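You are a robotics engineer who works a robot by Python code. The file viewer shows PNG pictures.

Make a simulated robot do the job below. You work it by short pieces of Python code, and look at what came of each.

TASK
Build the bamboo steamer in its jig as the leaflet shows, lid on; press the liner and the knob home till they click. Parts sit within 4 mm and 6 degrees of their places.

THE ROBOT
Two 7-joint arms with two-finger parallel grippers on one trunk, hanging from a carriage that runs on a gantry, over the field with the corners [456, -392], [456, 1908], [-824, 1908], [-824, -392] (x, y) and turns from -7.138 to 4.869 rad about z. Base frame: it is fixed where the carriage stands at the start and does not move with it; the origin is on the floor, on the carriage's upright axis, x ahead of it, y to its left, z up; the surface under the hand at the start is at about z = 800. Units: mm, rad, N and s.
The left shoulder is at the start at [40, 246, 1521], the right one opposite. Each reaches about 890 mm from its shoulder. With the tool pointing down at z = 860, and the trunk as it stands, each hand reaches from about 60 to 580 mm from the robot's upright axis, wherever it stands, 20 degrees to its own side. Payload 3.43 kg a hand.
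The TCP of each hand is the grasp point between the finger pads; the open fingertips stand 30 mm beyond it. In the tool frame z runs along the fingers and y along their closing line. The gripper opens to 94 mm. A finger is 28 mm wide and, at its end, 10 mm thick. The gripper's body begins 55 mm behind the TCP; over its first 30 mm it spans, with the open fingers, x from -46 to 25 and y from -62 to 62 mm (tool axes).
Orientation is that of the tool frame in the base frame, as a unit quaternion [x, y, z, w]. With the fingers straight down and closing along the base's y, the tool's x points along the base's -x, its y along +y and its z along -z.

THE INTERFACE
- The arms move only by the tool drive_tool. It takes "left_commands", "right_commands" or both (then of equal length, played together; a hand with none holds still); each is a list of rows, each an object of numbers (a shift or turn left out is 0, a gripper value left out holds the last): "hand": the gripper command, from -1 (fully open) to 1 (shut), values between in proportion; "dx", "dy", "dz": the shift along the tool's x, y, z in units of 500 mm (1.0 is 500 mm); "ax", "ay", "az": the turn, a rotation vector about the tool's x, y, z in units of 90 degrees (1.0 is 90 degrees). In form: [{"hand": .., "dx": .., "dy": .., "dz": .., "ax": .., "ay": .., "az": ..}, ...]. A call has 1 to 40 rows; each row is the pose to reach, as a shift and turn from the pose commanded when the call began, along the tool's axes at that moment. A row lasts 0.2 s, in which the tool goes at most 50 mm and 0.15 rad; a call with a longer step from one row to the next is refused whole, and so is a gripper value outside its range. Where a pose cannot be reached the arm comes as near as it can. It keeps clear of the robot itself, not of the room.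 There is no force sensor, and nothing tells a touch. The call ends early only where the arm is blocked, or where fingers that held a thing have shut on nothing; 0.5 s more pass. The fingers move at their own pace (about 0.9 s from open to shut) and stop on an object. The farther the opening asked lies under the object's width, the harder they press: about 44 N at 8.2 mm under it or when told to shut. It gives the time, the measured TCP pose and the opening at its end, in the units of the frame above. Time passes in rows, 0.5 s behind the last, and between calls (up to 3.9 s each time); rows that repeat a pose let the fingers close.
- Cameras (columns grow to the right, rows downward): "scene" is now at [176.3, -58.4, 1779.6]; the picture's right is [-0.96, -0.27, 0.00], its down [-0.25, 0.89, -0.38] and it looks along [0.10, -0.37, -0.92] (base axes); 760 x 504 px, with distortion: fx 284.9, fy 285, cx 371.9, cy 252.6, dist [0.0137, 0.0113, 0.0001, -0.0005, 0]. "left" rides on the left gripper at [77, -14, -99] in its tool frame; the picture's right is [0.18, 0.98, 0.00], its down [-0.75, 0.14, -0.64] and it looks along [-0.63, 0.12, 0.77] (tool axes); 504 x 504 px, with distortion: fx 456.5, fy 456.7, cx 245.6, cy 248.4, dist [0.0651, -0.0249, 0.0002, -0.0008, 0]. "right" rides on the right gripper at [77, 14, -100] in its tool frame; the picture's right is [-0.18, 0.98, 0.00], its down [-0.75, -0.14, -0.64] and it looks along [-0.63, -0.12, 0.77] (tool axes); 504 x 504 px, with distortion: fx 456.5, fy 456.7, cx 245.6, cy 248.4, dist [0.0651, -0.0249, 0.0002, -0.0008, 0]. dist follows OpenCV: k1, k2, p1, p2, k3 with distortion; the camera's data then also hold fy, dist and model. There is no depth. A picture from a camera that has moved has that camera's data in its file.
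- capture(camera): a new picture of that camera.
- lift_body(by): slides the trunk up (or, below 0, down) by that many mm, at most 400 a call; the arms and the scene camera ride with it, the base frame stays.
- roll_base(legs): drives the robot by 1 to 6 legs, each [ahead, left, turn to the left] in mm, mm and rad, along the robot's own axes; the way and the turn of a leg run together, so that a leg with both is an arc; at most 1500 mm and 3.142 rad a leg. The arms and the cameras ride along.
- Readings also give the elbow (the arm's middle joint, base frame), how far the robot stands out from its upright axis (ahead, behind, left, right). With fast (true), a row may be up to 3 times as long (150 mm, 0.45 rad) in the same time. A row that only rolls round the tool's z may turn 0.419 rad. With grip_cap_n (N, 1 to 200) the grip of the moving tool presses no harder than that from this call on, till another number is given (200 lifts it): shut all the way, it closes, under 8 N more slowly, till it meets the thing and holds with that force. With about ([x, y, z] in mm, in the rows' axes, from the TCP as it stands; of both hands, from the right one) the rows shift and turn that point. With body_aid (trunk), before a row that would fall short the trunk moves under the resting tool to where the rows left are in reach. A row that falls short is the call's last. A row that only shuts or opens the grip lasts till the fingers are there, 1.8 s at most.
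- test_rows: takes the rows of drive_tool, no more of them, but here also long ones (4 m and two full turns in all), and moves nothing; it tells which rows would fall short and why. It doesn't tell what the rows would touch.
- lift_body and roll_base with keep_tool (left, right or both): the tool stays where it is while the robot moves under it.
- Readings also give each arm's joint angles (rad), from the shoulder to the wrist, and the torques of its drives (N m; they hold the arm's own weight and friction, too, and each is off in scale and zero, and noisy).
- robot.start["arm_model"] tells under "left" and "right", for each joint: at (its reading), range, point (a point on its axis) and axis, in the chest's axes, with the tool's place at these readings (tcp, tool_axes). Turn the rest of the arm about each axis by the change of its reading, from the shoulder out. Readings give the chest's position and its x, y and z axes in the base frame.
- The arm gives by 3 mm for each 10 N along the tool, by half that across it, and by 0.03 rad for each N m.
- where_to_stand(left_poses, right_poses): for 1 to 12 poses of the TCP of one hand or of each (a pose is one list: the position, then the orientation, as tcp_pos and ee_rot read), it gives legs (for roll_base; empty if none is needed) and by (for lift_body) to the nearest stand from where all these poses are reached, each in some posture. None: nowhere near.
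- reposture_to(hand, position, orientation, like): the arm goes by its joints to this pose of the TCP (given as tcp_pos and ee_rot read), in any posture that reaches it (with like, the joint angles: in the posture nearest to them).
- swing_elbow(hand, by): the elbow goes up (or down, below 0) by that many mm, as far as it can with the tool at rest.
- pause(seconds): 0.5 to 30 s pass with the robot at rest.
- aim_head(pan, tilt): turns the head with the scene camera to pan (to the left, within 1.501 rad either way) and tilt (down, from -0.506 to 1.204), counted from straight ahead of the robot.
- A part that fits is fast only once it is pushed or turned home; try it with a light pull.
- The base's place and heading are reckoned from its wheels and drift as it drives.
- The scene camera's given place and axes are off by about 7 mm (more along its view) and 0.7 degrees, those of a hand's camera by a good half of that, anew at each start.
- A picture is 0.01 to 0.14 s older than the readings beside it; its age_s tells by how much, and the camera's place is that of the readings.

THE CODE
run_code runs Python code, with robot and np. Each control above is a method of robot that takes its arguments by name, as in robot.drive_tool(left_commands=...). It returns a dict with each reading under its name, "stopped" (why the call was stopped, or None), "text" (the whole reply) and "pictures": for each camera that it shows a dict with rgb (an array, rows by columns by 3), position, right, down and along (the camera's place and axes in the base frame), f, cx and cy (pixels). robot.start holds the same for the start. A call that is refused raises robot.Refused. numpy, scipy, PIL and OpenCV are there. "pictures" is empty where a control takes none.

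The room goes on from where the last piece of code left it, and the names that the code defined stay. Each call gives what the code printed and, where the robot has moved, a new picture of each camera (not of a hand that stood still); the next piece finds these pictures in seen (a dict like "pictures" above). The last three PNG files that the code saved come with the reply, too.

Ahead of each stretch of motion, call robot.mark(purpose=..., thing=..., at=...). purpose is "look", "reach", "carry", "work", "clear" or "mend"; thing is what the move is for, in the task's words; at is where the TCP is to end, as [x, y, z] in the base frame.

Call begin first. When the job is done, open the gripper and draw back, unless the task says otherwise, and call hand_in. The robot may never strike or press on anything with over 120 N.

Request:
begin()

```text
The code runs in /workdir/runs/start0.
t: 0.0
left_tcp_pos: [523.0, -43.6, 1158.4]
left_ee_rot: [0.0, 1.0, 0.001, 0.0]
left_width: 93.9
left_joint angles: [0.552, -0.244, -0.595, 1.318, 0.363, -1.925, 0.286]
left_joint torques: [16.13, -9.3, 0.52, 6.33, -0.45, -0.08, -0.06]
left_elbow: [232.2, 148.8, 1256.8]
right_tcp_pos: [251.3, -388.8, 1082.3]
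right_ee_rot: [-0.001, 1.0, -0.001, 0.001]
right_width: 94.1
right_joint angles: [-0.267, 1.312, -0.23, 2.204, -1.304, -0.497, 2.129]
right_joint torques: [4.82, 12.09, 5.38, 3.55, -0.08, -0.17, 0.28]
right_elbow: [46.0, -574.9, 1423.2]
trunk travel left (down, up): [-674.0, 107.0]
robot x, y, heading: [-0.9, -2.9, -0.003]
stands out: [571.0, 94.0, 316.0, 652.0]
chest position: [1.0, -1.3, 1521.0]
chest axes: [[1.0, 0.0, 0.0], [0.0, 1.0, 0.0], [0.0, 0.0, 1.0]]
head pan, tilt: [-1.3, 1.18]
at 0 s; pictures: scene, right, left
```

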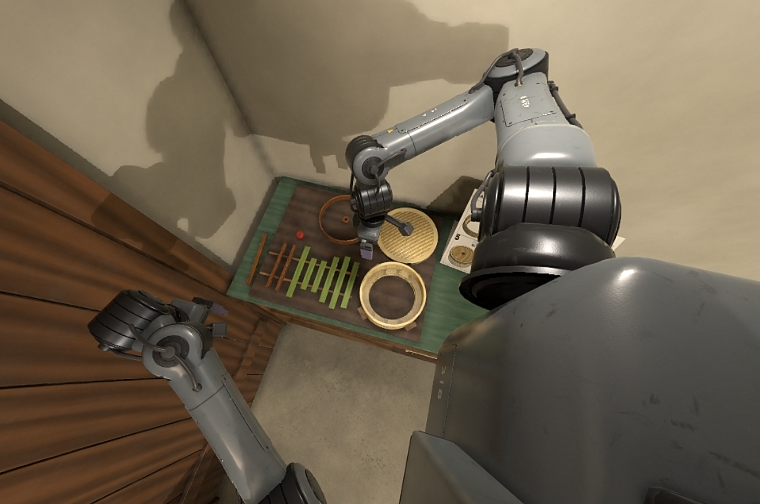

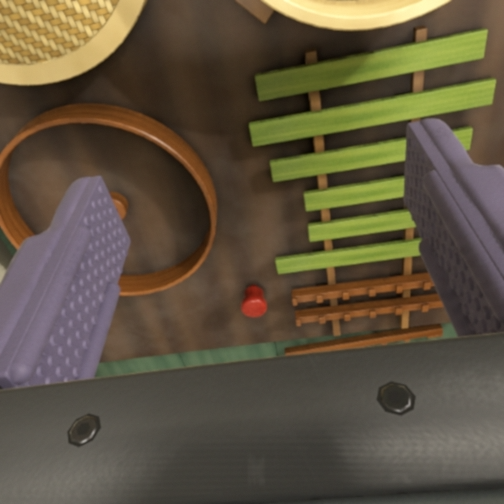

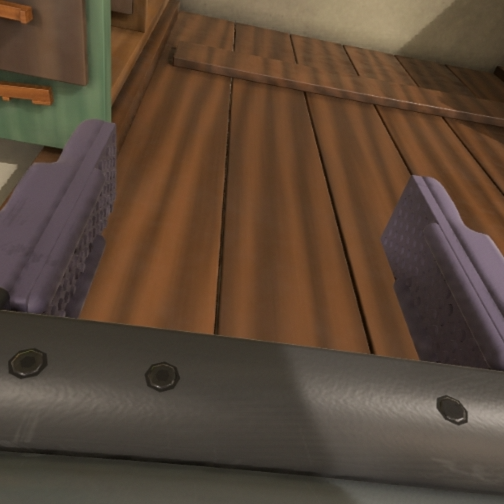

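```python
import cv2, json
from PIL import Image
s=robot.start
print(s.keys())
print(s['text'])
print(json.dumps(s['arm_model'],default=str))
for k,p in s['pictures'].items():
    print(k,{a:b for a,b in p.items() if a!='rgb'})
im=s['pictures']['scene']['rgb']
Image.fromarray(im[150:380,210:510]).resize((1500,1150),Image.LANCZOS).save('a.png')
Image.fromarray(s['pictures']['right']['rgb']).resize((1260,1260),Image.LANCZOS).save('b.png')
print([m for m in dir(robot) if not m.startswith('_')])
```

```text
dict_keys(['stopped', 'text', 't', 'left_tcp_pos', 'left_ee_rot', 'left_width', 'left_joint angles', 'left_joint torques', 'left_elbow', 'right_tcp_pos', 'right_ee_rot', 'right_width', 'right_joint angles', 'right_joint torques', 'right_elbow', 'trunk travel left (down, up)', 'robot x, y, heading', 'stands out', 'chest position', 'chest axes', 'head pan, tilt', 'pictures', 'arm_model'])
t: 0.0
left_tcp_pos: [523.0, -43.6, 1158.4]
left_ee_rot: [0.0, 1.0, 0.001, 0.0]
left_width: 93.9
left_joint angles: [0.552, -0.244, -0.595, 1.318, 0.363, -1.925, 0.286]
left_joint torques: [16.13, -9.3, 0.52, 6.33, -0.45, -0.08, -0.06]
left_elbow: [232.2, 148.8, 1256.8]
right_tcp_pos: [251.3, -388.8, 1082.3]
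right_ee_rot: [-0.001, 1.0, -0.001, 0.001]
right_width: 94.1
right_joint angles: [-0.267, 1.312, -0.23, 2.204, -1.304, -0.497, 2.129]
right_joint torques: [4.82, 12.09, 5.38, 3.55, -0.08, -0.17, 0.28]
right_elbow: [46.0, -574.9, 1423.2]
trunk travel left (down, up): [-674.0, 107.0]
robot x, y, heading: [-0.9, -2.9, -0.003]
stands out: [571.0, 94.0, 316.0, 652.0]
chest position: [1.0, -1.3, 1521.0]
chest axes: [[1.0, 0.0, 0.0], [0.0, 1.0, 0.0], [0.0, 0.0, 1.0]]
head pan, tilt: [-1.3, 1.18]
{"left": {"at": [0.55205, -0.2447, -0.59586, 1.3172, 0.36373, -1.92562, 0.28536], "range": [[-1.15192, 2.96706], [-0.40143, 2.56563], [-2.56563, 2.56563], [0.03491, 2.51327], [-1.46608, 1.46608], [-2.00713, 2.00713], [-3.00197, 3.00197]], "point": [[40.0, 173.2, 0.0], [40.0, 246.2, 0.0], [91.7, 221.6, -83.9], [232.2, 147.1, -262.7], [452.3, -22.3, -200.0], [522.6, -43.0, -172.8], [522.7, -43.0, -227.8]], "axis": [[0.0, -1.0, 0.0], [0.8514, 0.0, 0.5245], [-0.5089, 0.2422, 0.8261], [-0.583, -0.803, -0.1237], [-0.3337, 0.0978, 0.9376], [-0.2814, -0.9596, 0.0], [-0.0003, 0.0001, 1.0]], "slides": [false, false, false, false, false, false, false], "tcp": [522.7, -43.0, -362.8], "tool_axes": [[-1.0, -0.0002, -0.0003], [-0.0002, 1.0, -0.0001], [0.0003, -0.0001, -1.0]]}, "right": {"at": [-0.26791, 1.31266, -0.22951, 2.20365, -1.30359, -0.49742, 2.13017], "range": [[-1.15192, 2.96706], [-0.40143, 2.56563], [-2.56563, 2.56563], [0.03491, 2.51327], [-1.46608, 1.46608], [-2.00713, 2.00713], [-3.00197, 3.00197]], "point": [[40.0, -173.2, 0.0], [40.0, -246.2, 0.0], [33.1, -344.5, -25.0], [44.7, -571.9, -98.1], [271.6, -420.1, -179.0], [251.7, -388.6, -247.7], [251.7, -388.7, -302.7]], "axis": [[0.0, -1.0, 0.0], [-0.9643, 0.0, 0.2647], [-0.0675, -0.9669, -0.2461], [0.4686, -0.2485, 0.8477], [0.4665, -0.7453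, -0.4764], [0.8473, 0.5311, -0.0012], [-0.0005, -0.0014, -1.0]], "slides": [false, false, false, false, false, false, false], "tcp": [251.6, -388.9, -437.7], "tool_axes": [[-1.0, -0.0006, 0.0005], [-0.0006, 1.0, -0.0014], [-0.0005, -0.0014, -1.0]]}}
scene {'position': array([ 176.3,  -58.4, 1779.6]), 'right': array([-0.9634, -0.268 ,  0.    ]), 'down': array([-0.2477,  0.8906, -0.3814]), 'along': array([ 0.1022, -0.3675, -0.9244]), 'f': 284.9, 'cx': 371.9, 'cy': 252.6, 'fy': 285.0, 'dist': array([ 0.0137,  0.0113,  0.0001, -0.0005,  0.    ]), 'model': 'radial', 'age_s': 0.054}
right {'position': array([ 176. , -373.7, 1182.8]), 'right': array([ 0.1841,  0.9829, -0.0028]), 'down': array([ 0.7544, -0.1394,  0.6415]), 'along': array([ 0.6301, -0.1202, -0.7671]), 'f': 456.5, 'cx': 245.6, 'cy': 248.4, 'fy': 456.7, 'dist': array([ 0.0651, -0.0249,  0.0002, -0.0008,  0.    ]), 'model': 'radial', 'age_s': 0.057}
left {'position': array([ 444.6,  -58.3, 1256. ]), 'right': array([-1.841e-01,  9.829e-01, -5.000e-04]), 'down': array([0.7535, 0.1414, 0.6421]), 'along': array([ 0.6312,  0.1177, -0.7666]), 'f': 456.5, 'cx': 245.6, 'cy': 248.4, 'fy': 456.7, 'dist': array([ 0.0651, -0.0249,  0.0002, -0.0008,  0.    ]), 'model': 'radial', 'age_s': 0.04}
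['Refused', 'start']
at 0 s; pictures: a.png, b.png
```

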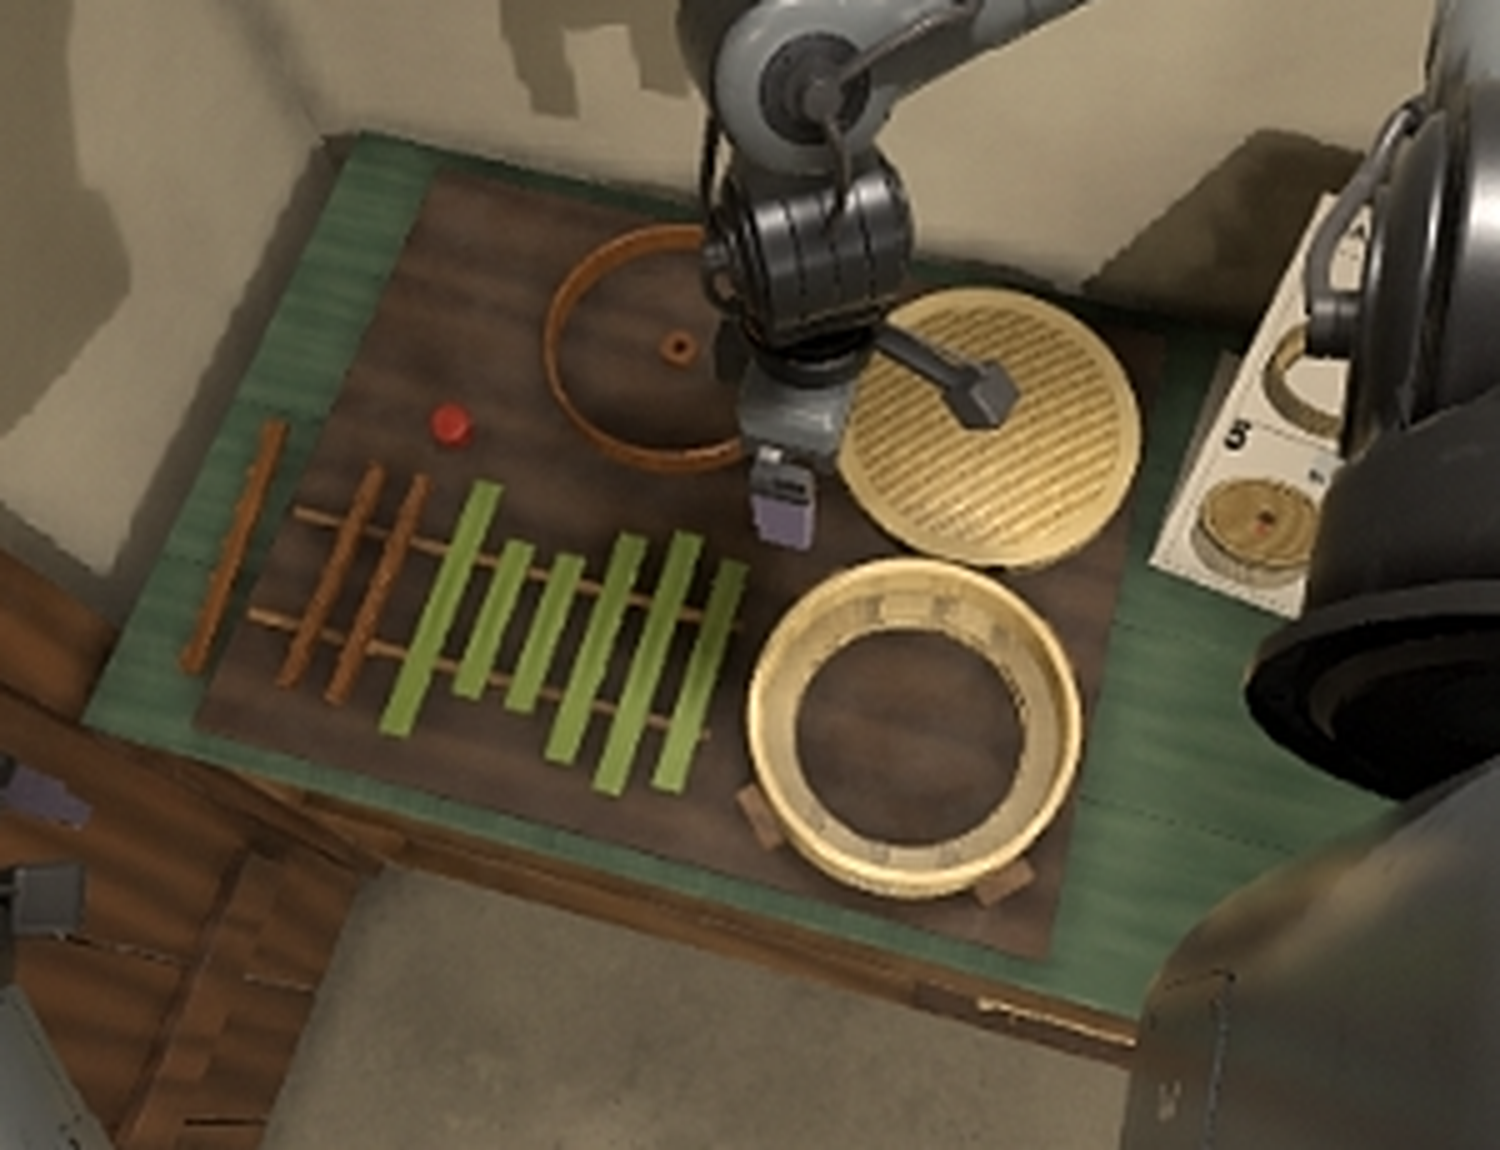

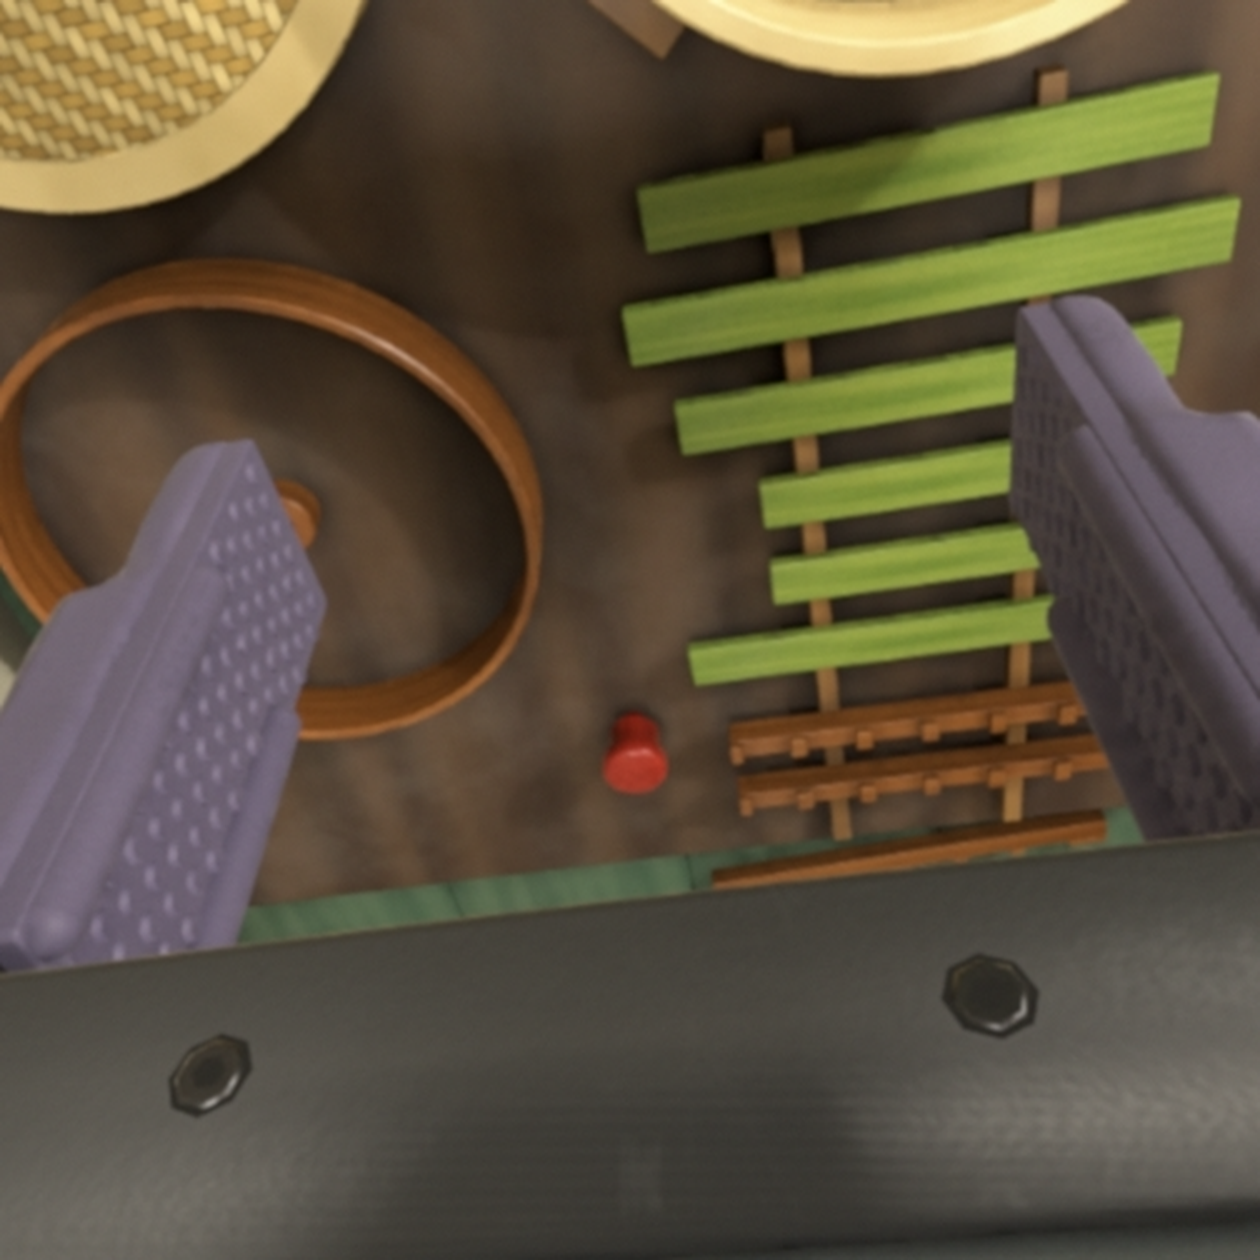

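```python
from scipy.spatial.transform import Rotation as Rot
def K_(p): return np.array([[p['f'],0,p['cx']],[0,p.get('fy',p['f']),p['cy']],[0,0,1.]])
def Rc_(p):
    M=np.array([p['right'],p['down'],p['along']],float).T
    u,_,vt=np.linalg.svd(M); return u@vt
def proj(p,P):
    P=np.atleast_2d(np.array(P,float)); c=(P-p['position'])@Rc_(p)
    x=c[:,0]/c[:,2];y=c[:,1]/c[:,2];k1,k2,p1,p2,k3=p['dist'];r2=x*x+y*y
    r2c=np.minimum(r2,4)
    d=1+k1*r2c+k2*r2c**2+k3*r2c**3
    xd=x*d+2*p1*x*y+p2*(r2+2*x*x);yd=y*d+p1*(r2+2*y*y)+2*p2*x*y
    uv=np.stack([p['f']*xd+p['cx'],p['fy']*yd+p['cy']],1)
    uv[c[:,2]<=0]=-1e4
    return uv
def rays(p,uv):
    uv=np.atleast_2d(np.array(uv,float))
    n=cv2.undistortPointsIter(uv.reshape(-1,1,2),K_(p),np.array(p['dist'],float),None,None,(cv2.TERM_CRITERIA_COUNT|cv2.TERM_CRITERIA_EPS,50,1e-9)).reshape(-1,2) if hasattr(cv2,'undistortPointsIter') else cv2.undistortPoints(uv.reshape(-1,1,2),K_(p),np.array(p['dist'],float)).reshape(-1,2)
    d=np.c_[n,np.ones(len(n))]@Rc_(p).T
    return d/np.linalg.norm(d,axis=1)[:,None]
def bp(p,uv,z):
    d=rays(p,uv);t=(z-p['position'][2])/d[:,2]
    return p['position']+d*t[:,None]
def ortho(p,x0,x1,y0,y1,z,sc=2,grid=50,name=None):
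    # image: columns = -x (so as seen by robot facing -y), rows = +y
    xs=np.arange(x1,x0,-1/sc);ys=np.arange(y0,y1,1/sc)
    X,Y=np.meshgrid(xs,ys)
    uv=proj(p,np.c_[X.ravel(),Y.ravel(),np.full(X.size,z)]).astype(np.float32).reshape(*X.shape,2)
    o=cv2.remap(p['rgb'],uv[...,0],uv[...,1],cv2.INTER_CUBIC)
    if grid:
        o2=o.copy()
        for x in np.arange(np.ceil(x0/grid)*grid,x1,grid):
            c=int(round((x1-x)*sc));cv2.line(o2,(c,0),(c,o.shape[0]),(0,255,255),1)
        for y in np.arange(np.ceil(y0/grid)*grid,y1,grid):
            c=int(round((y-y0)*sc));cv2.line(o2,(0,c),(o.shape[1],c),(0,255,255),1)
        o=cv2.addWeighted(o,.75,o2,.25,0)
        for x in np.arange(np.ceil(x0/grid)*grid,x1,grid):
            c=int(round((x1-x)*sc));cv2.putText(o,'%d'%x,(c+2,12),0,.42,(255,255,255),1)
        for y in np.arange(np.ceil(y0/grid)*grid,y1,grid):
            c=int(round((y-y0)*sc));cv2.putText(o,'%d'%y,(2,c-2),0,.42,(255,255,255),1)
    if name: Image.fromarray(o).save(name)
    return o
def crop(p,u0,u1,v0,v1,sc,name):
    im=p['rgb'] if isinstance(p,dict) else p
    Image.fromarray(im[v0:v1,u0:u1]).resize((int((u1-u0)*sc),int((v1-v0)*sc)),Image.BICUBIC).save(name)
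np.set_printoptions(precision=2,suppress=True,linewidth=160)
S0=s['pictures']['scene'];R0=s['pictures']['right'];L0=s['pictures']['left']
ortho(S0,-600,750,-800,-150,805,1.2,50,'a.png')
ortho(R0,100,700,-750,-200,805,2,50,'b.png');
```

```text
at 0 s; pictures: a.png, b.png
```

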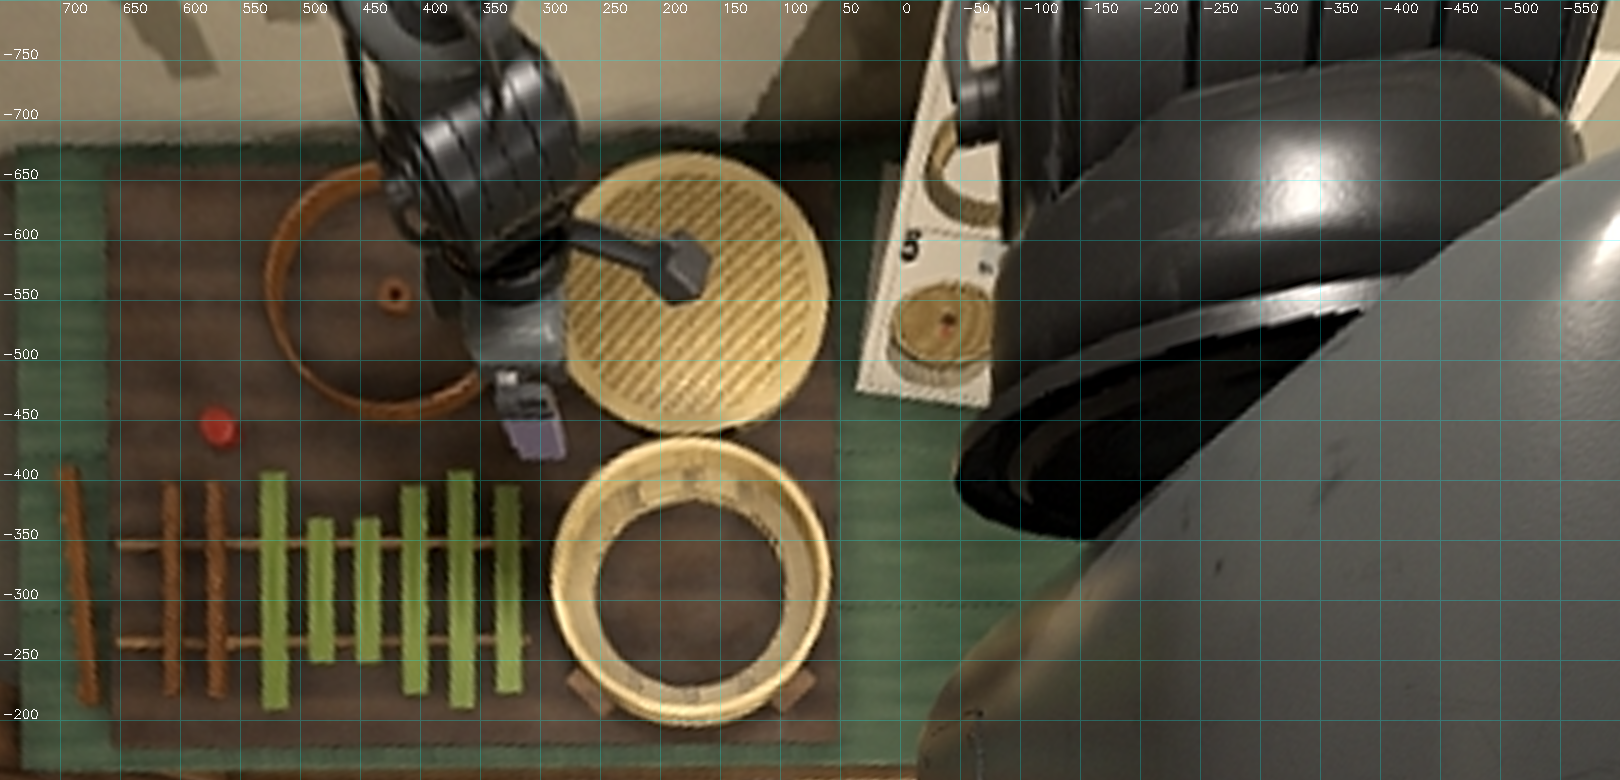

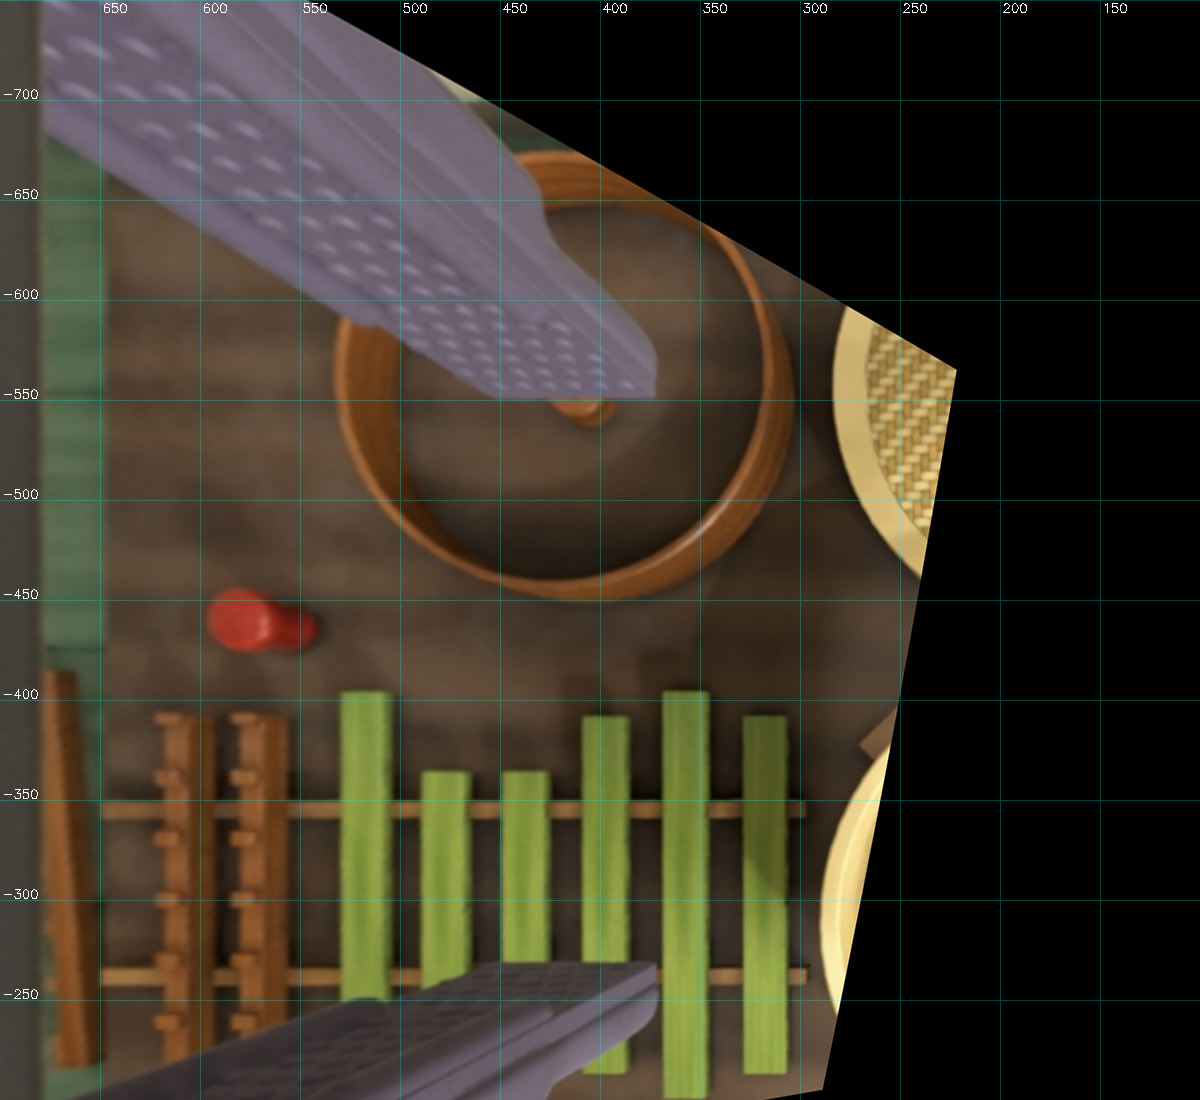

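```python
bl=bp(S0,[[440,263]],803)[0]; b2=bp(S0,[[470,273.5]],803)[0]
e=(b2-bl);e/=np.linalg.norm(e);print(bl,b2,e)
d=rays(S0,[[475,189]])[0];t=((bl-S0['position'])@e)/(d@e);tl=S0['position']+t*d;print('tl',tl)
tr=bp(S0,[[626,238]],tl[2])[0];print('tr',tr)
AM=s['arm_model']
def fk(side,q,pts=False):
    m=AM[side];R=np.eye(3);t=np.zeros(3);P=[]
    for i in range(7):
        p=np.array(m['point'][i]);a=np.array(m['axis'][i]);a=a/np.linalg.norm(a)
        P.append(R@p+t)
        Ri=Rot.from_rotvec(a*(q[i]-m['at'][i])).as_matrix()
        t=t+R@(p-Ri@p);R=R@Ri
    pos=R@np.array(m['tcp'])+t;Rt=R@np.array(m['tool_axes']).T
    return (pos,Rt,np.array(P)) if pts else (pos,Rt)
for side in ('left','right'):
    print(fk(side,np.zeros(7),True))
crop(S0,420,640,170,300,6,'a.png')
```

```text
[  33.71 -473.71  803.  ] [ -77.22 -462.88  803.  ] [-1.   0.1  0. ]
tl [  21.8  -595.62 1098.88]
tr [-373.46 -545.48 1098.88]
(array([  40.14,  246.21, -890.  ]), array([[-1., -0.,  0.],
       [-0.,  1., -0.],
       [-0., -0., -1.]]), array([[  40.  ,  173.2 ,    0.  ],
       [  40.  ,  246.2 ,    0.  ],
       [  40.02,  246.21, -101.57],
       [  71.29,  246.19, -338.81],
       [  40.07,  246.26, -621.83],
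       [  40.1 ,  246.17, -700.  ],
       [  40.18,  246.2 , -755.  ]]))
(array([  40.06, -246.26, -889.91]), array([[-1., -0., -0.],
       [-0.,  1., -0.],
       [ 0., -0., -1.]]), array([[  40.  , -173.2 ,    0.  ],
       [  40.  , -246.2 ,    0.  ],
       [  39.96, -246.22, -101.66],
       [  71.33, -246.21, -338.74],
       [  40.09, -246.26, -621.75],
       [  40.13, -246.21, -699.9 ],
       [  40.09, -246.23, -754.9 ]]))
at 0 s; pictures: a.png
```

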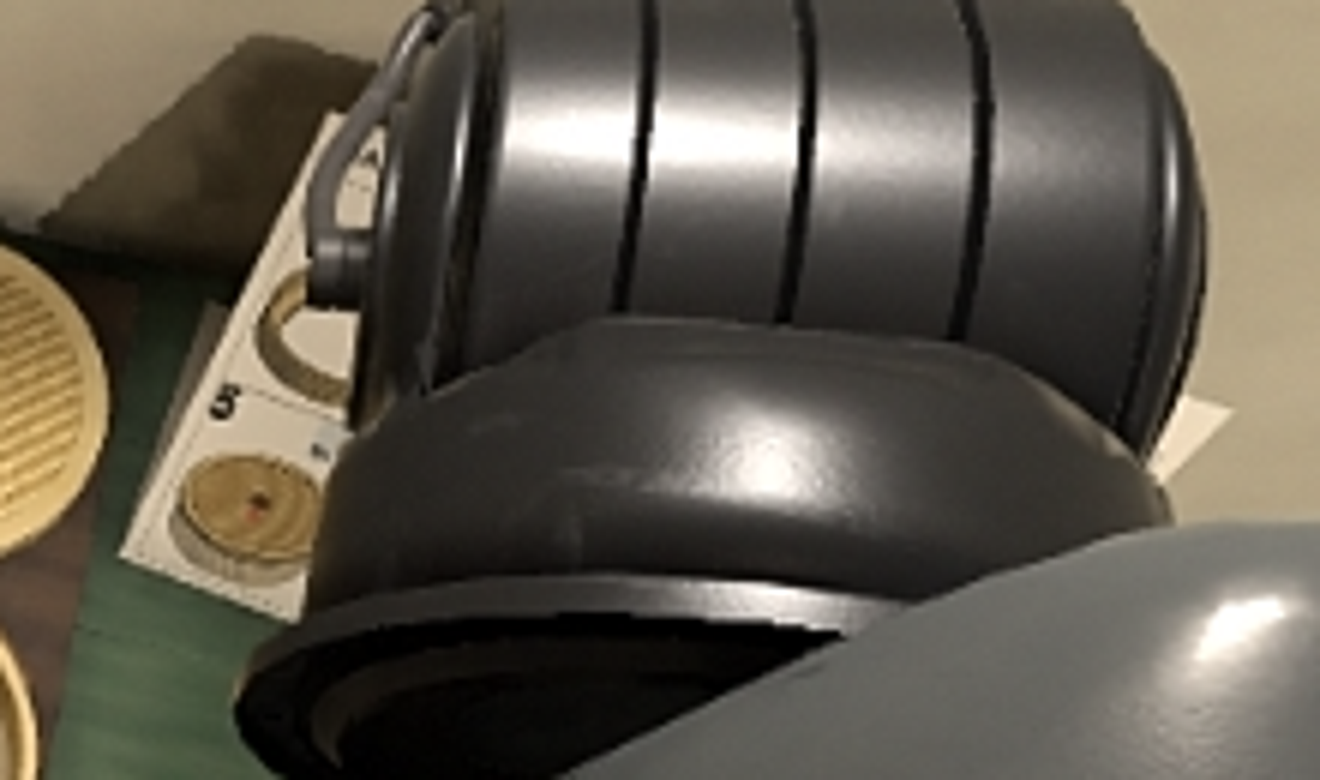

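```python
print(bp(S0,[[285,325],[252,410]],0), bp(L0,[[180,10],[490,80]],0))
from scipy.optimize import least_squares
def Rdown(yaw):  # yaw=0: tool x=+y(base), tool y=+x(base); yaw about base z, deg
    return Rot.from_euler('z',yaw,degrees=True).as_matrix()@np.array([[0,1,0],[1,0,0],[0,0,-1.]]).T
def ik(side,pos,R,base,cz,q0=None):
    Rb=Rot.from_euler('z',base[2]).as_matrix();p=Rb.T@(np.array(pos)-[base[0],base[1],cz]);Rl=Rb.T@R
    rg=np.array(AM[side]['range']);mid=rg.mean(1);h=(rg[:,1]-rg[:,0])/2
    def f(q):
        a,b=fk(side,q);return np.r_[(a-p)/2,Rot.from_matrix(Rl.T@b).as_rotvec()*200,((q-mid)/h)**3*1.0]
    r=least_squares(f,np.clip(q0 if q0 is not None else AM[side]['at'],rg[:,0]+.01,rg[:,1]-.01),bounds=(rg[:,0],rg[:,1]))
    a,b,P=fk(side,r.x,True)
    return r.x,np.linalg.norm(a-p),(h-abs(r.x-mid)).min(),Rb@P[3]+[base[0],base[1],cz]
T=[([605,-305,850],0),([310,-305,850],0),([170,-295,860],0),([170,-295,860],90),([170,-295,860],-90),([170,-220,1000],90),([170,-220,1000],-90),([170,-200,1050],0),([405,-450,850],90),([305,-550,850],0),([170,-545,870],0),([550,-435,860],0),([405,-550,840],0)]
for base,cz in [((50,20,-np.pi/2),1400),((50,-20,-np.pi/2),1450),((50,20,-np.pi/2),1330)]:
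    print(base,cz)
    for p,y in T:
        q,e,m,el=ik('left',p,Rdown(y),base,cz,[0,.8,0,1.8,-.8,-1,0]);print(p,y,q,round(e,1),round(m,2),el.round())
```

```text
[[ 755.71 -163.64    0.  ]
 [ 754.45  304.96    0.  ]] [[ 754.15 -165.54    0.  ]
 [ 774.8   673.91    0.  ]]
(50, 20, -1.5707963267948966) 1400
[605, -305, 850] 0 [ 0.51  1.3  -1.2   1.42 -0.87 -0.14  1.59] 0.0 0.59 [ 615.  -88. 1301.]
[310, -305, 850] 0 [-0.28  0.05 -0.12  1.87  0.64 -1.59 -0.51] 0.0 0.42 [ 308.   44. 1066.]
[170, -295, 860] 0 [-0.2   0.16 -0.57  1.87  0.51 -1.62  0.08] 0.0 0.38 [ 333.   20. 1064.]
[170, -295, 860] 90 [-0.18  0.17 -0.6   1.86  0.63 -1.63  1.56] 0.0 0.38 [ 335.   14. 1064.]
[170, -295, 860] -90 [-0.21  0.15 -0.52  1.88  0.36 -1.62 -1.39] 0.0 0.39 [ 330.   25. 1065.]
[170, -220, 1000] 90 [-0.13  0.47 -0.84  2.38  0.51 -1.99  2.01] 0.0 0.02 [ 428.    1. 1087.]
[170, -220, 1000] -90 [-0.19  0.42 -0.76  2.38  0.4  -1.98 -1.1 ] 0.0 0.02 [ 414.   18. 1083.]
[170, -200, 1050] 0 [-0.39  0.27 -0.56  2.51  0.   -2.01  0.61] 20.2 0.0 [ 369.   83. 1084.]
[405, -450, 850] 90 [ 0.17  0.03  0.17  1.4   0.46 -1.57  0.94] 0.0 0.43 [ 311. -108. 1072.]
[305, -550, 850] 0 [ 0.57  0.16 -0.1   0.85 -0.87 -1.32  0.86] 0.0 0.56 [ 348. -226. 1134.]
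[170, -545, 870] 0 [ 0.61  0.   -0.27  0.86 -0.91 -1.37  1.12] 0.0 0.41 [ 289. -239. 1140.]
[550, -435, 860] 0 [ 0.27  0.23  0.6   1.19 -0.75 -1.53  0.11] 0.0 0.48 [ 390. -132. 1092.]
[405, -550, 840] 0 [ 0.59  0.28 -0.01  0.74 -0.81 -1.25  0.64] 0.0 0.66 [ 388. -228. 1147.]
(50, -20, -1.5707963267948966) 1450
[605, -305, 850] 0 [ 0.26  1.25 -1.05  1.36 -0.76 -0.17  1.51] 0.0 0.71 [ 609. -109. 1325.]
[310, -305, 850] 0 [-0.35  0.13  0.09  1.77 -0.85 -1.37  0.79] 0.0 0.53 [ 342.   24. 1124.]
[170, -295, 860] 0 [-0.26  0.19 -0.39  1.78 -0.64 -1.45  1.07] 0.0 0.56 [ 350.   -3. 1119.]
[170, -295, 860] 90 [-0.31  0.11 -0.55  1.79  0.58 -1.45  1.55] 0.0 0.51 [ 318.   17. 1119.]
[170, -295, 860] -90 [-0.25  0.2  -0.39  1.78 -0.67 -1.44 -0.48] 0.0 0.56 [ 350.   -4. 1119.]
[170, -220, 1000] 90 [-0.17  0.57 -1.01  2.33  0.67 -1.8   2.02] 0.0 0.18 [ 458.  -26. 1153.]
[170, -220, 1000] -90 [-0.23  0.54 -0.93  2.33  0.56 -1.79 -1.09] 0.0 0.18 [ 450.   -8. 1151.]
[170, -200, 1050] 0 [-0.14  0.63 -1.04  2.49  0.52 -1.91  0.65] 0.0 0.02 [ 473.  -34. 1160.]
[405, -450, 850] 90 [ 0.06  0.09  0.29  1.37 -0.5  -1.43  1.76] 0.0 0.49 [ 334. -110. 1116.]
[305, -550, 850] 0 [ 0.47  0.21 -0.21  0.88 -0.84 -1.19  0.91] 0.0 0.61 [ 360. -238. 1167.]
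[170, -545, 870] 0 [ 0.52  0.06 -0.4   0.9  -0.88 -1.25  1.18] 0.0 0.46 [ 305. -254. 1170.]
[550, -435, 860] 0 [ 0.16  0.28  0.55  1.15 -0.81 -1.36  0.21] 0.0 0.64 [ 404. -137. 1137.]
[405, -550, 840] 0 [ 0.49  0.3  -0.08  0.76 -0.78 -1.13  0.66] 0.0 0.69 [ 394. -239. 1178.]
(50, 20, -1.5707963267948966) 1330
[605, -305, 850] 0 [ 0.64  1.44 -1.23  1.61 -0.98 -0.12  1.68] 0.0 0.49 [ 629.  -71. 1278.]
[310, -305, 850] 0 [-0.28  0.18 -0.18  2.07  0.57 -1.79 -0.33] 0.0 0.21 [ 351.   43. 1000.]
[170, -295, 860] 0 [-0.15  0.23 -0.6   2.06  0.41 -1.82  0.23] 0.0 0.18 [356.   5. 996.]
[170, -295, 860] 90 [-0.12  0.26 -0.65  2.05  0.52 -1.83  1.74] 0.0 0.18 [365.  -4. 997.]
[170, -295, 860] -90 [-0.16  0.22 -0.58  2.06  0.38 -1.82 -1.33] 0.0 0.19 [353.   8. 996.]
[170, -220, 1000] 90 [-0.38  0.23 -0.52  2.51  0.   -2.01  2.13] 33.9 0.0 [ 358.   78. 1010.]
[170, -220, 1000] -90 [-0.38  0.23 -0.52  2.51  0.   -2.01 -1.01] 33.9 0.0 [ 358.   78. 1010.]
[170, -200, 1050] 0 [-0.35  0.24 -0.57  2.51  0.   -2.01  0.61] 80.2 0.0 [ 360.   70. 1008.]
[405, -450, 850] 90 [ 0.15  0.11  0.1   1.59  0.45 -1.78  1.02] 0.0 0.23 [ 335. -102. 1002.]
[305, -550, 850] 0 [ 0.46  0.01  0.14  1.2  -0.6  -1.67  0.46] 0.0 0.34 [ 303. -198. 1040.]
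[170, -545, 870] 0 [ 0.46 -0.1  -0.3   1.24  0.35 -1.71 -0.04] 0.0 0.29 [ 254. -197. 1042.]
[550, -435, 860] 0 [ 0.24  0.18  0.44  1.46  0.31 -1.76 -0.77] 0.0 0.25 [ 370. -126. 1015.]
[405, -550, 840] 0 [ 0.51  0.14  0.28  1.06 -0.77 -1.6   0.46] 0.0 0.41 [ 352. -210. 1053.]
at 0 s; pictures: none, as the robot has not moved
```

```python
th=-np.pi/2+0.003
A=np.array([[np.sin(th)/th,-(1-np.cos(th))/th],[(1-np.cos(th))/th,np.sin(th)/th]])
al=np.linalg.solve(A,[51,18]);print(al)
robot.mark(purpose='reach',thing='the steamer parts and the leaflet on the table',at=[8,-508,1158])
r=robot.roll_base(legs=[[float(al[0]),float(al[1]),float(th)]]);print(r['stopped'])
robot.mark(purpose='look',thing='the leaflet',at=[8,-508,1158])
r=robot.aim_head(pan=0.0,tilt=1.2);print(r['text']);last=r
S1=robot.capture(camera='scene')['pictures']['scene']
crop(S1,160,560,110,390,4,'a.png')
```

```text
[25.99 54.13]
None
t: 6.2
left_tcp_pos: [-3.7, -503.6, 1157.5]
left_ee_rot: [0.716, 0.699, 0.001, 0.0]
left_width: 93.9
left_joint angles: [0.552, -0.244, -0.595, 1.318, 0.363, -1.925, 0.286]
left_joint torques: [16.17, -9.42, 1.05, 6.33, -0.42, -0.1, -0.05]
left_elbow: [193.4, -218.9, 1257.6]
right_tcp_pos: [-343.6, -224.3, 1082.9]
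right_ee_rot: [0.715, 0.699, -0.001, -0.001]
right_width: 94.1
right_joint angles: [-0.267, 1.312, -0.23, 2.204, -1.304, -0.497, 2.129]
right_joint torques: [5.01, 12.06, 5.53, 3.32, -0.13, -0.25, 0.26]
right_elbow: [-521.6, -14.0, 1422.7]
trunk travel left (down, up): [-674.0, 107.0]
robot x, y, heading: [51.4, 16.1, -1.598]
stands out: [571.0, 94.0, 316.0, 652.0]
chest position: [51.2, 17.4, 1521.5]
chest axes: [[-0.0242, -0.9997, 0.0], [0.9997, -0.0242, 0.0], [0.0, 0.0, 1.0]]
head pan, tilt: [-0.002, 1.201]
at 6 s; pictures: scene, right, left, a.png
```

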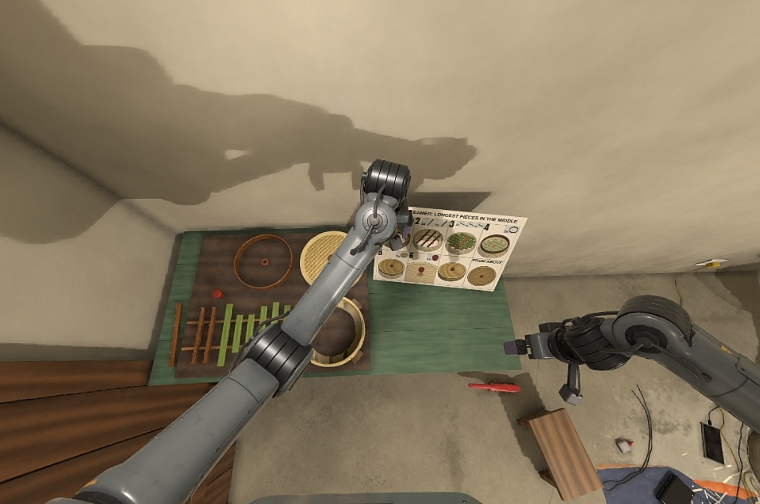

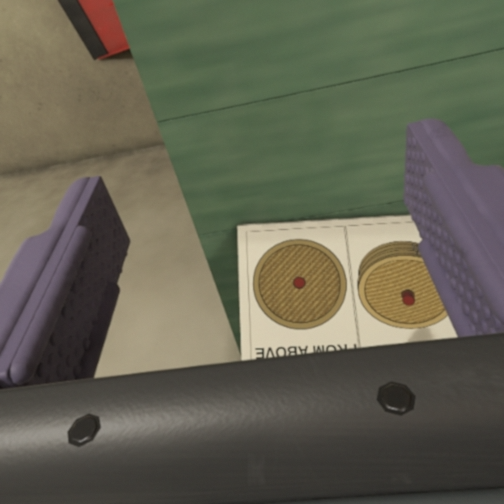

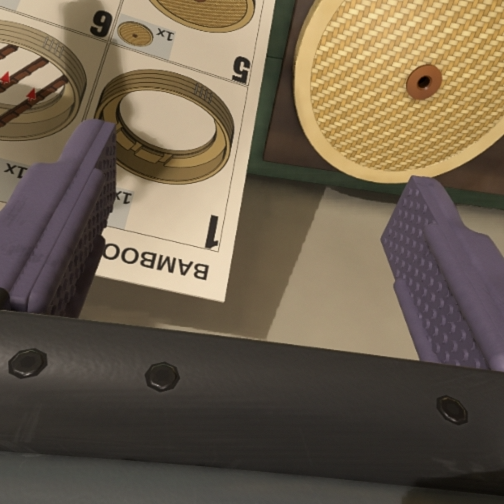

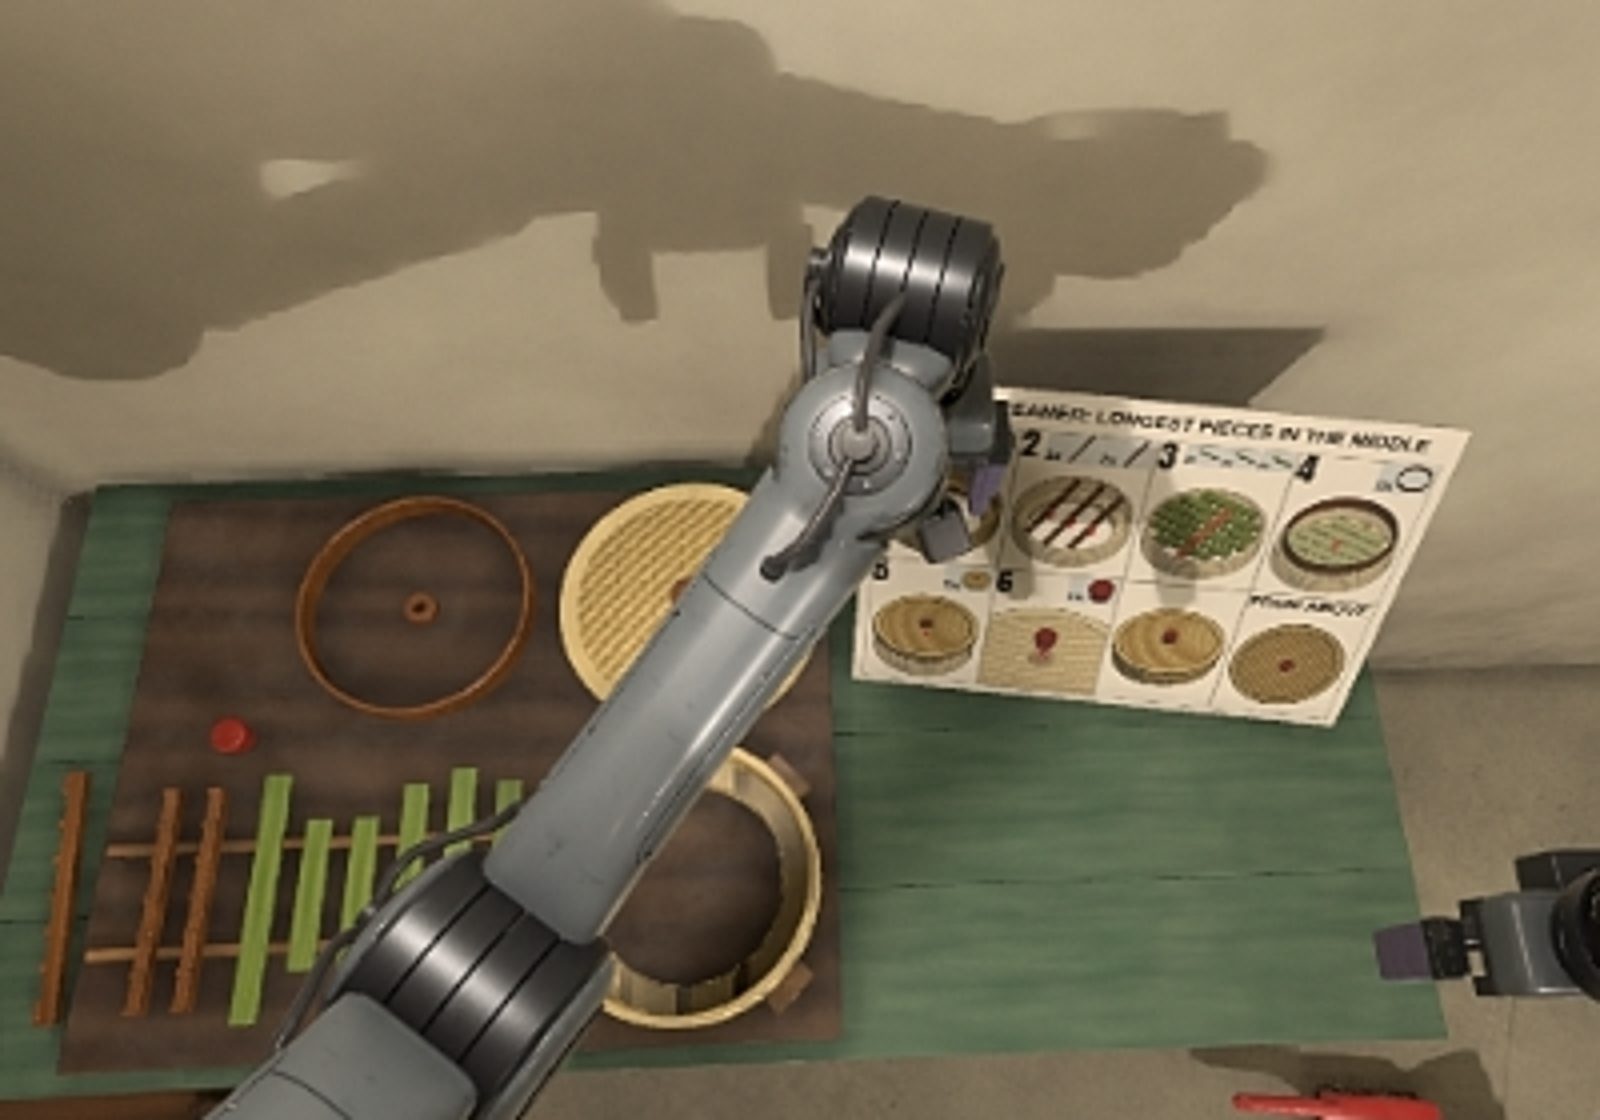

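```python
print(last['left_tcp_pos'],last['left_ee_rot'],last['left_joint angles'],type(last['left_ee_rot']))
S1=seen['scene'];R1=seen['right'];L1=seen['left']
def meas(side,r=None):
    r=r or last
    return np.array(r[side+'_tcp_pos'],float),Rot.from_quat(r[side+'_ee_rot']).as_matrix()
for side,pp in (('left',[(L0,s),(L1,last)]),('right',[(R0,s),(R1,last)])):
    for p,r in pp:
        t,R=meas(side,r);print(side,R.T@(p['position']-t),(R.T@Rc_(p)).T.round(4).tolist())
# leaflet plane from this scene picture
bl=bp(S1,[[160+853/4,110+680/4]],803)[0];br=bp(S1,[[160+1335/4,110+726/4]],803)[0]
e=(br-bl)/np.linalg.norm(br-bl);d=rays(S1,[[160+1468/4,110+433/4]])[0];tr=S1['position']+d*((br-S1['position'])@e)/(d@e)
print(bl,br,tr);LEAF=(bl,br,tr)
def leaflet(p,name,sc=3.5):
    bl,br,tr=LEAF;W=np.linalg.norm(br-bl);H=np.linalg.norm(tr-br)
    a,b=np.meshgrid(np.arange(-15,W+15,1/sc)/W,np.arange(H+15,-15,-1/sc)/H)
    P=bl+a[...,None]*(br-bl)+b[...,None]*(tr-br)
    uv=proj(p,P.reshape(-1,3)).astype(np.float32).reshape(*a.shape,2)
    Image.fromarray(cv2.remap(p['rgb'],uv[...,0],uv[...,1],cv2.INTER_CUBIC)).save(name)
leaflet(S1,'a.png')
crop(S1,160,300,225,385,8,'b.png')
crop(L1,0,504,0,320,3,'c.png')
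```

```text
[-3.7, -503.6, 1157.5] [0.716, 0.699, 0.001, 0.0] [0.552, -0.244, -0.595, 1.318, 0.363, -1.925, 0.286] <class 'list'>
left [ 78.4  -14.5  -97.63] [[0.184, 0.9829, 0.0025], [-0.7535, 0.1427, -0.6418], [-0.6312, 0.1162, 0.7669]]
left [ 77.   -15.11 -99.91] [[0.1838, 0.983, 0.0015], [-0.7523, 0.1417, -0.6434], [-0.6326, 0.1172, 0.7655]]
right [  75.07   15.05 -100.68] [[-0.186, 0.9825, 0.0012], [-0.7554, -0.1422, -0.6397], [-0.6283, -0.1199, 0.7686]]
right [  77.27   15.37 -100.75] [[-0.1857, 0.9826, -0.001], [-0.7542, -0.1432, -0.6408], [-0.6298, -0.1182, 0.7677]]
[  34.29 -475.79  803.  ] [-383.6  -423.83  803.  ] [-402.18 -573.29 1058.99]
at 6 s; pictures: a.png, b.png, c.png
```

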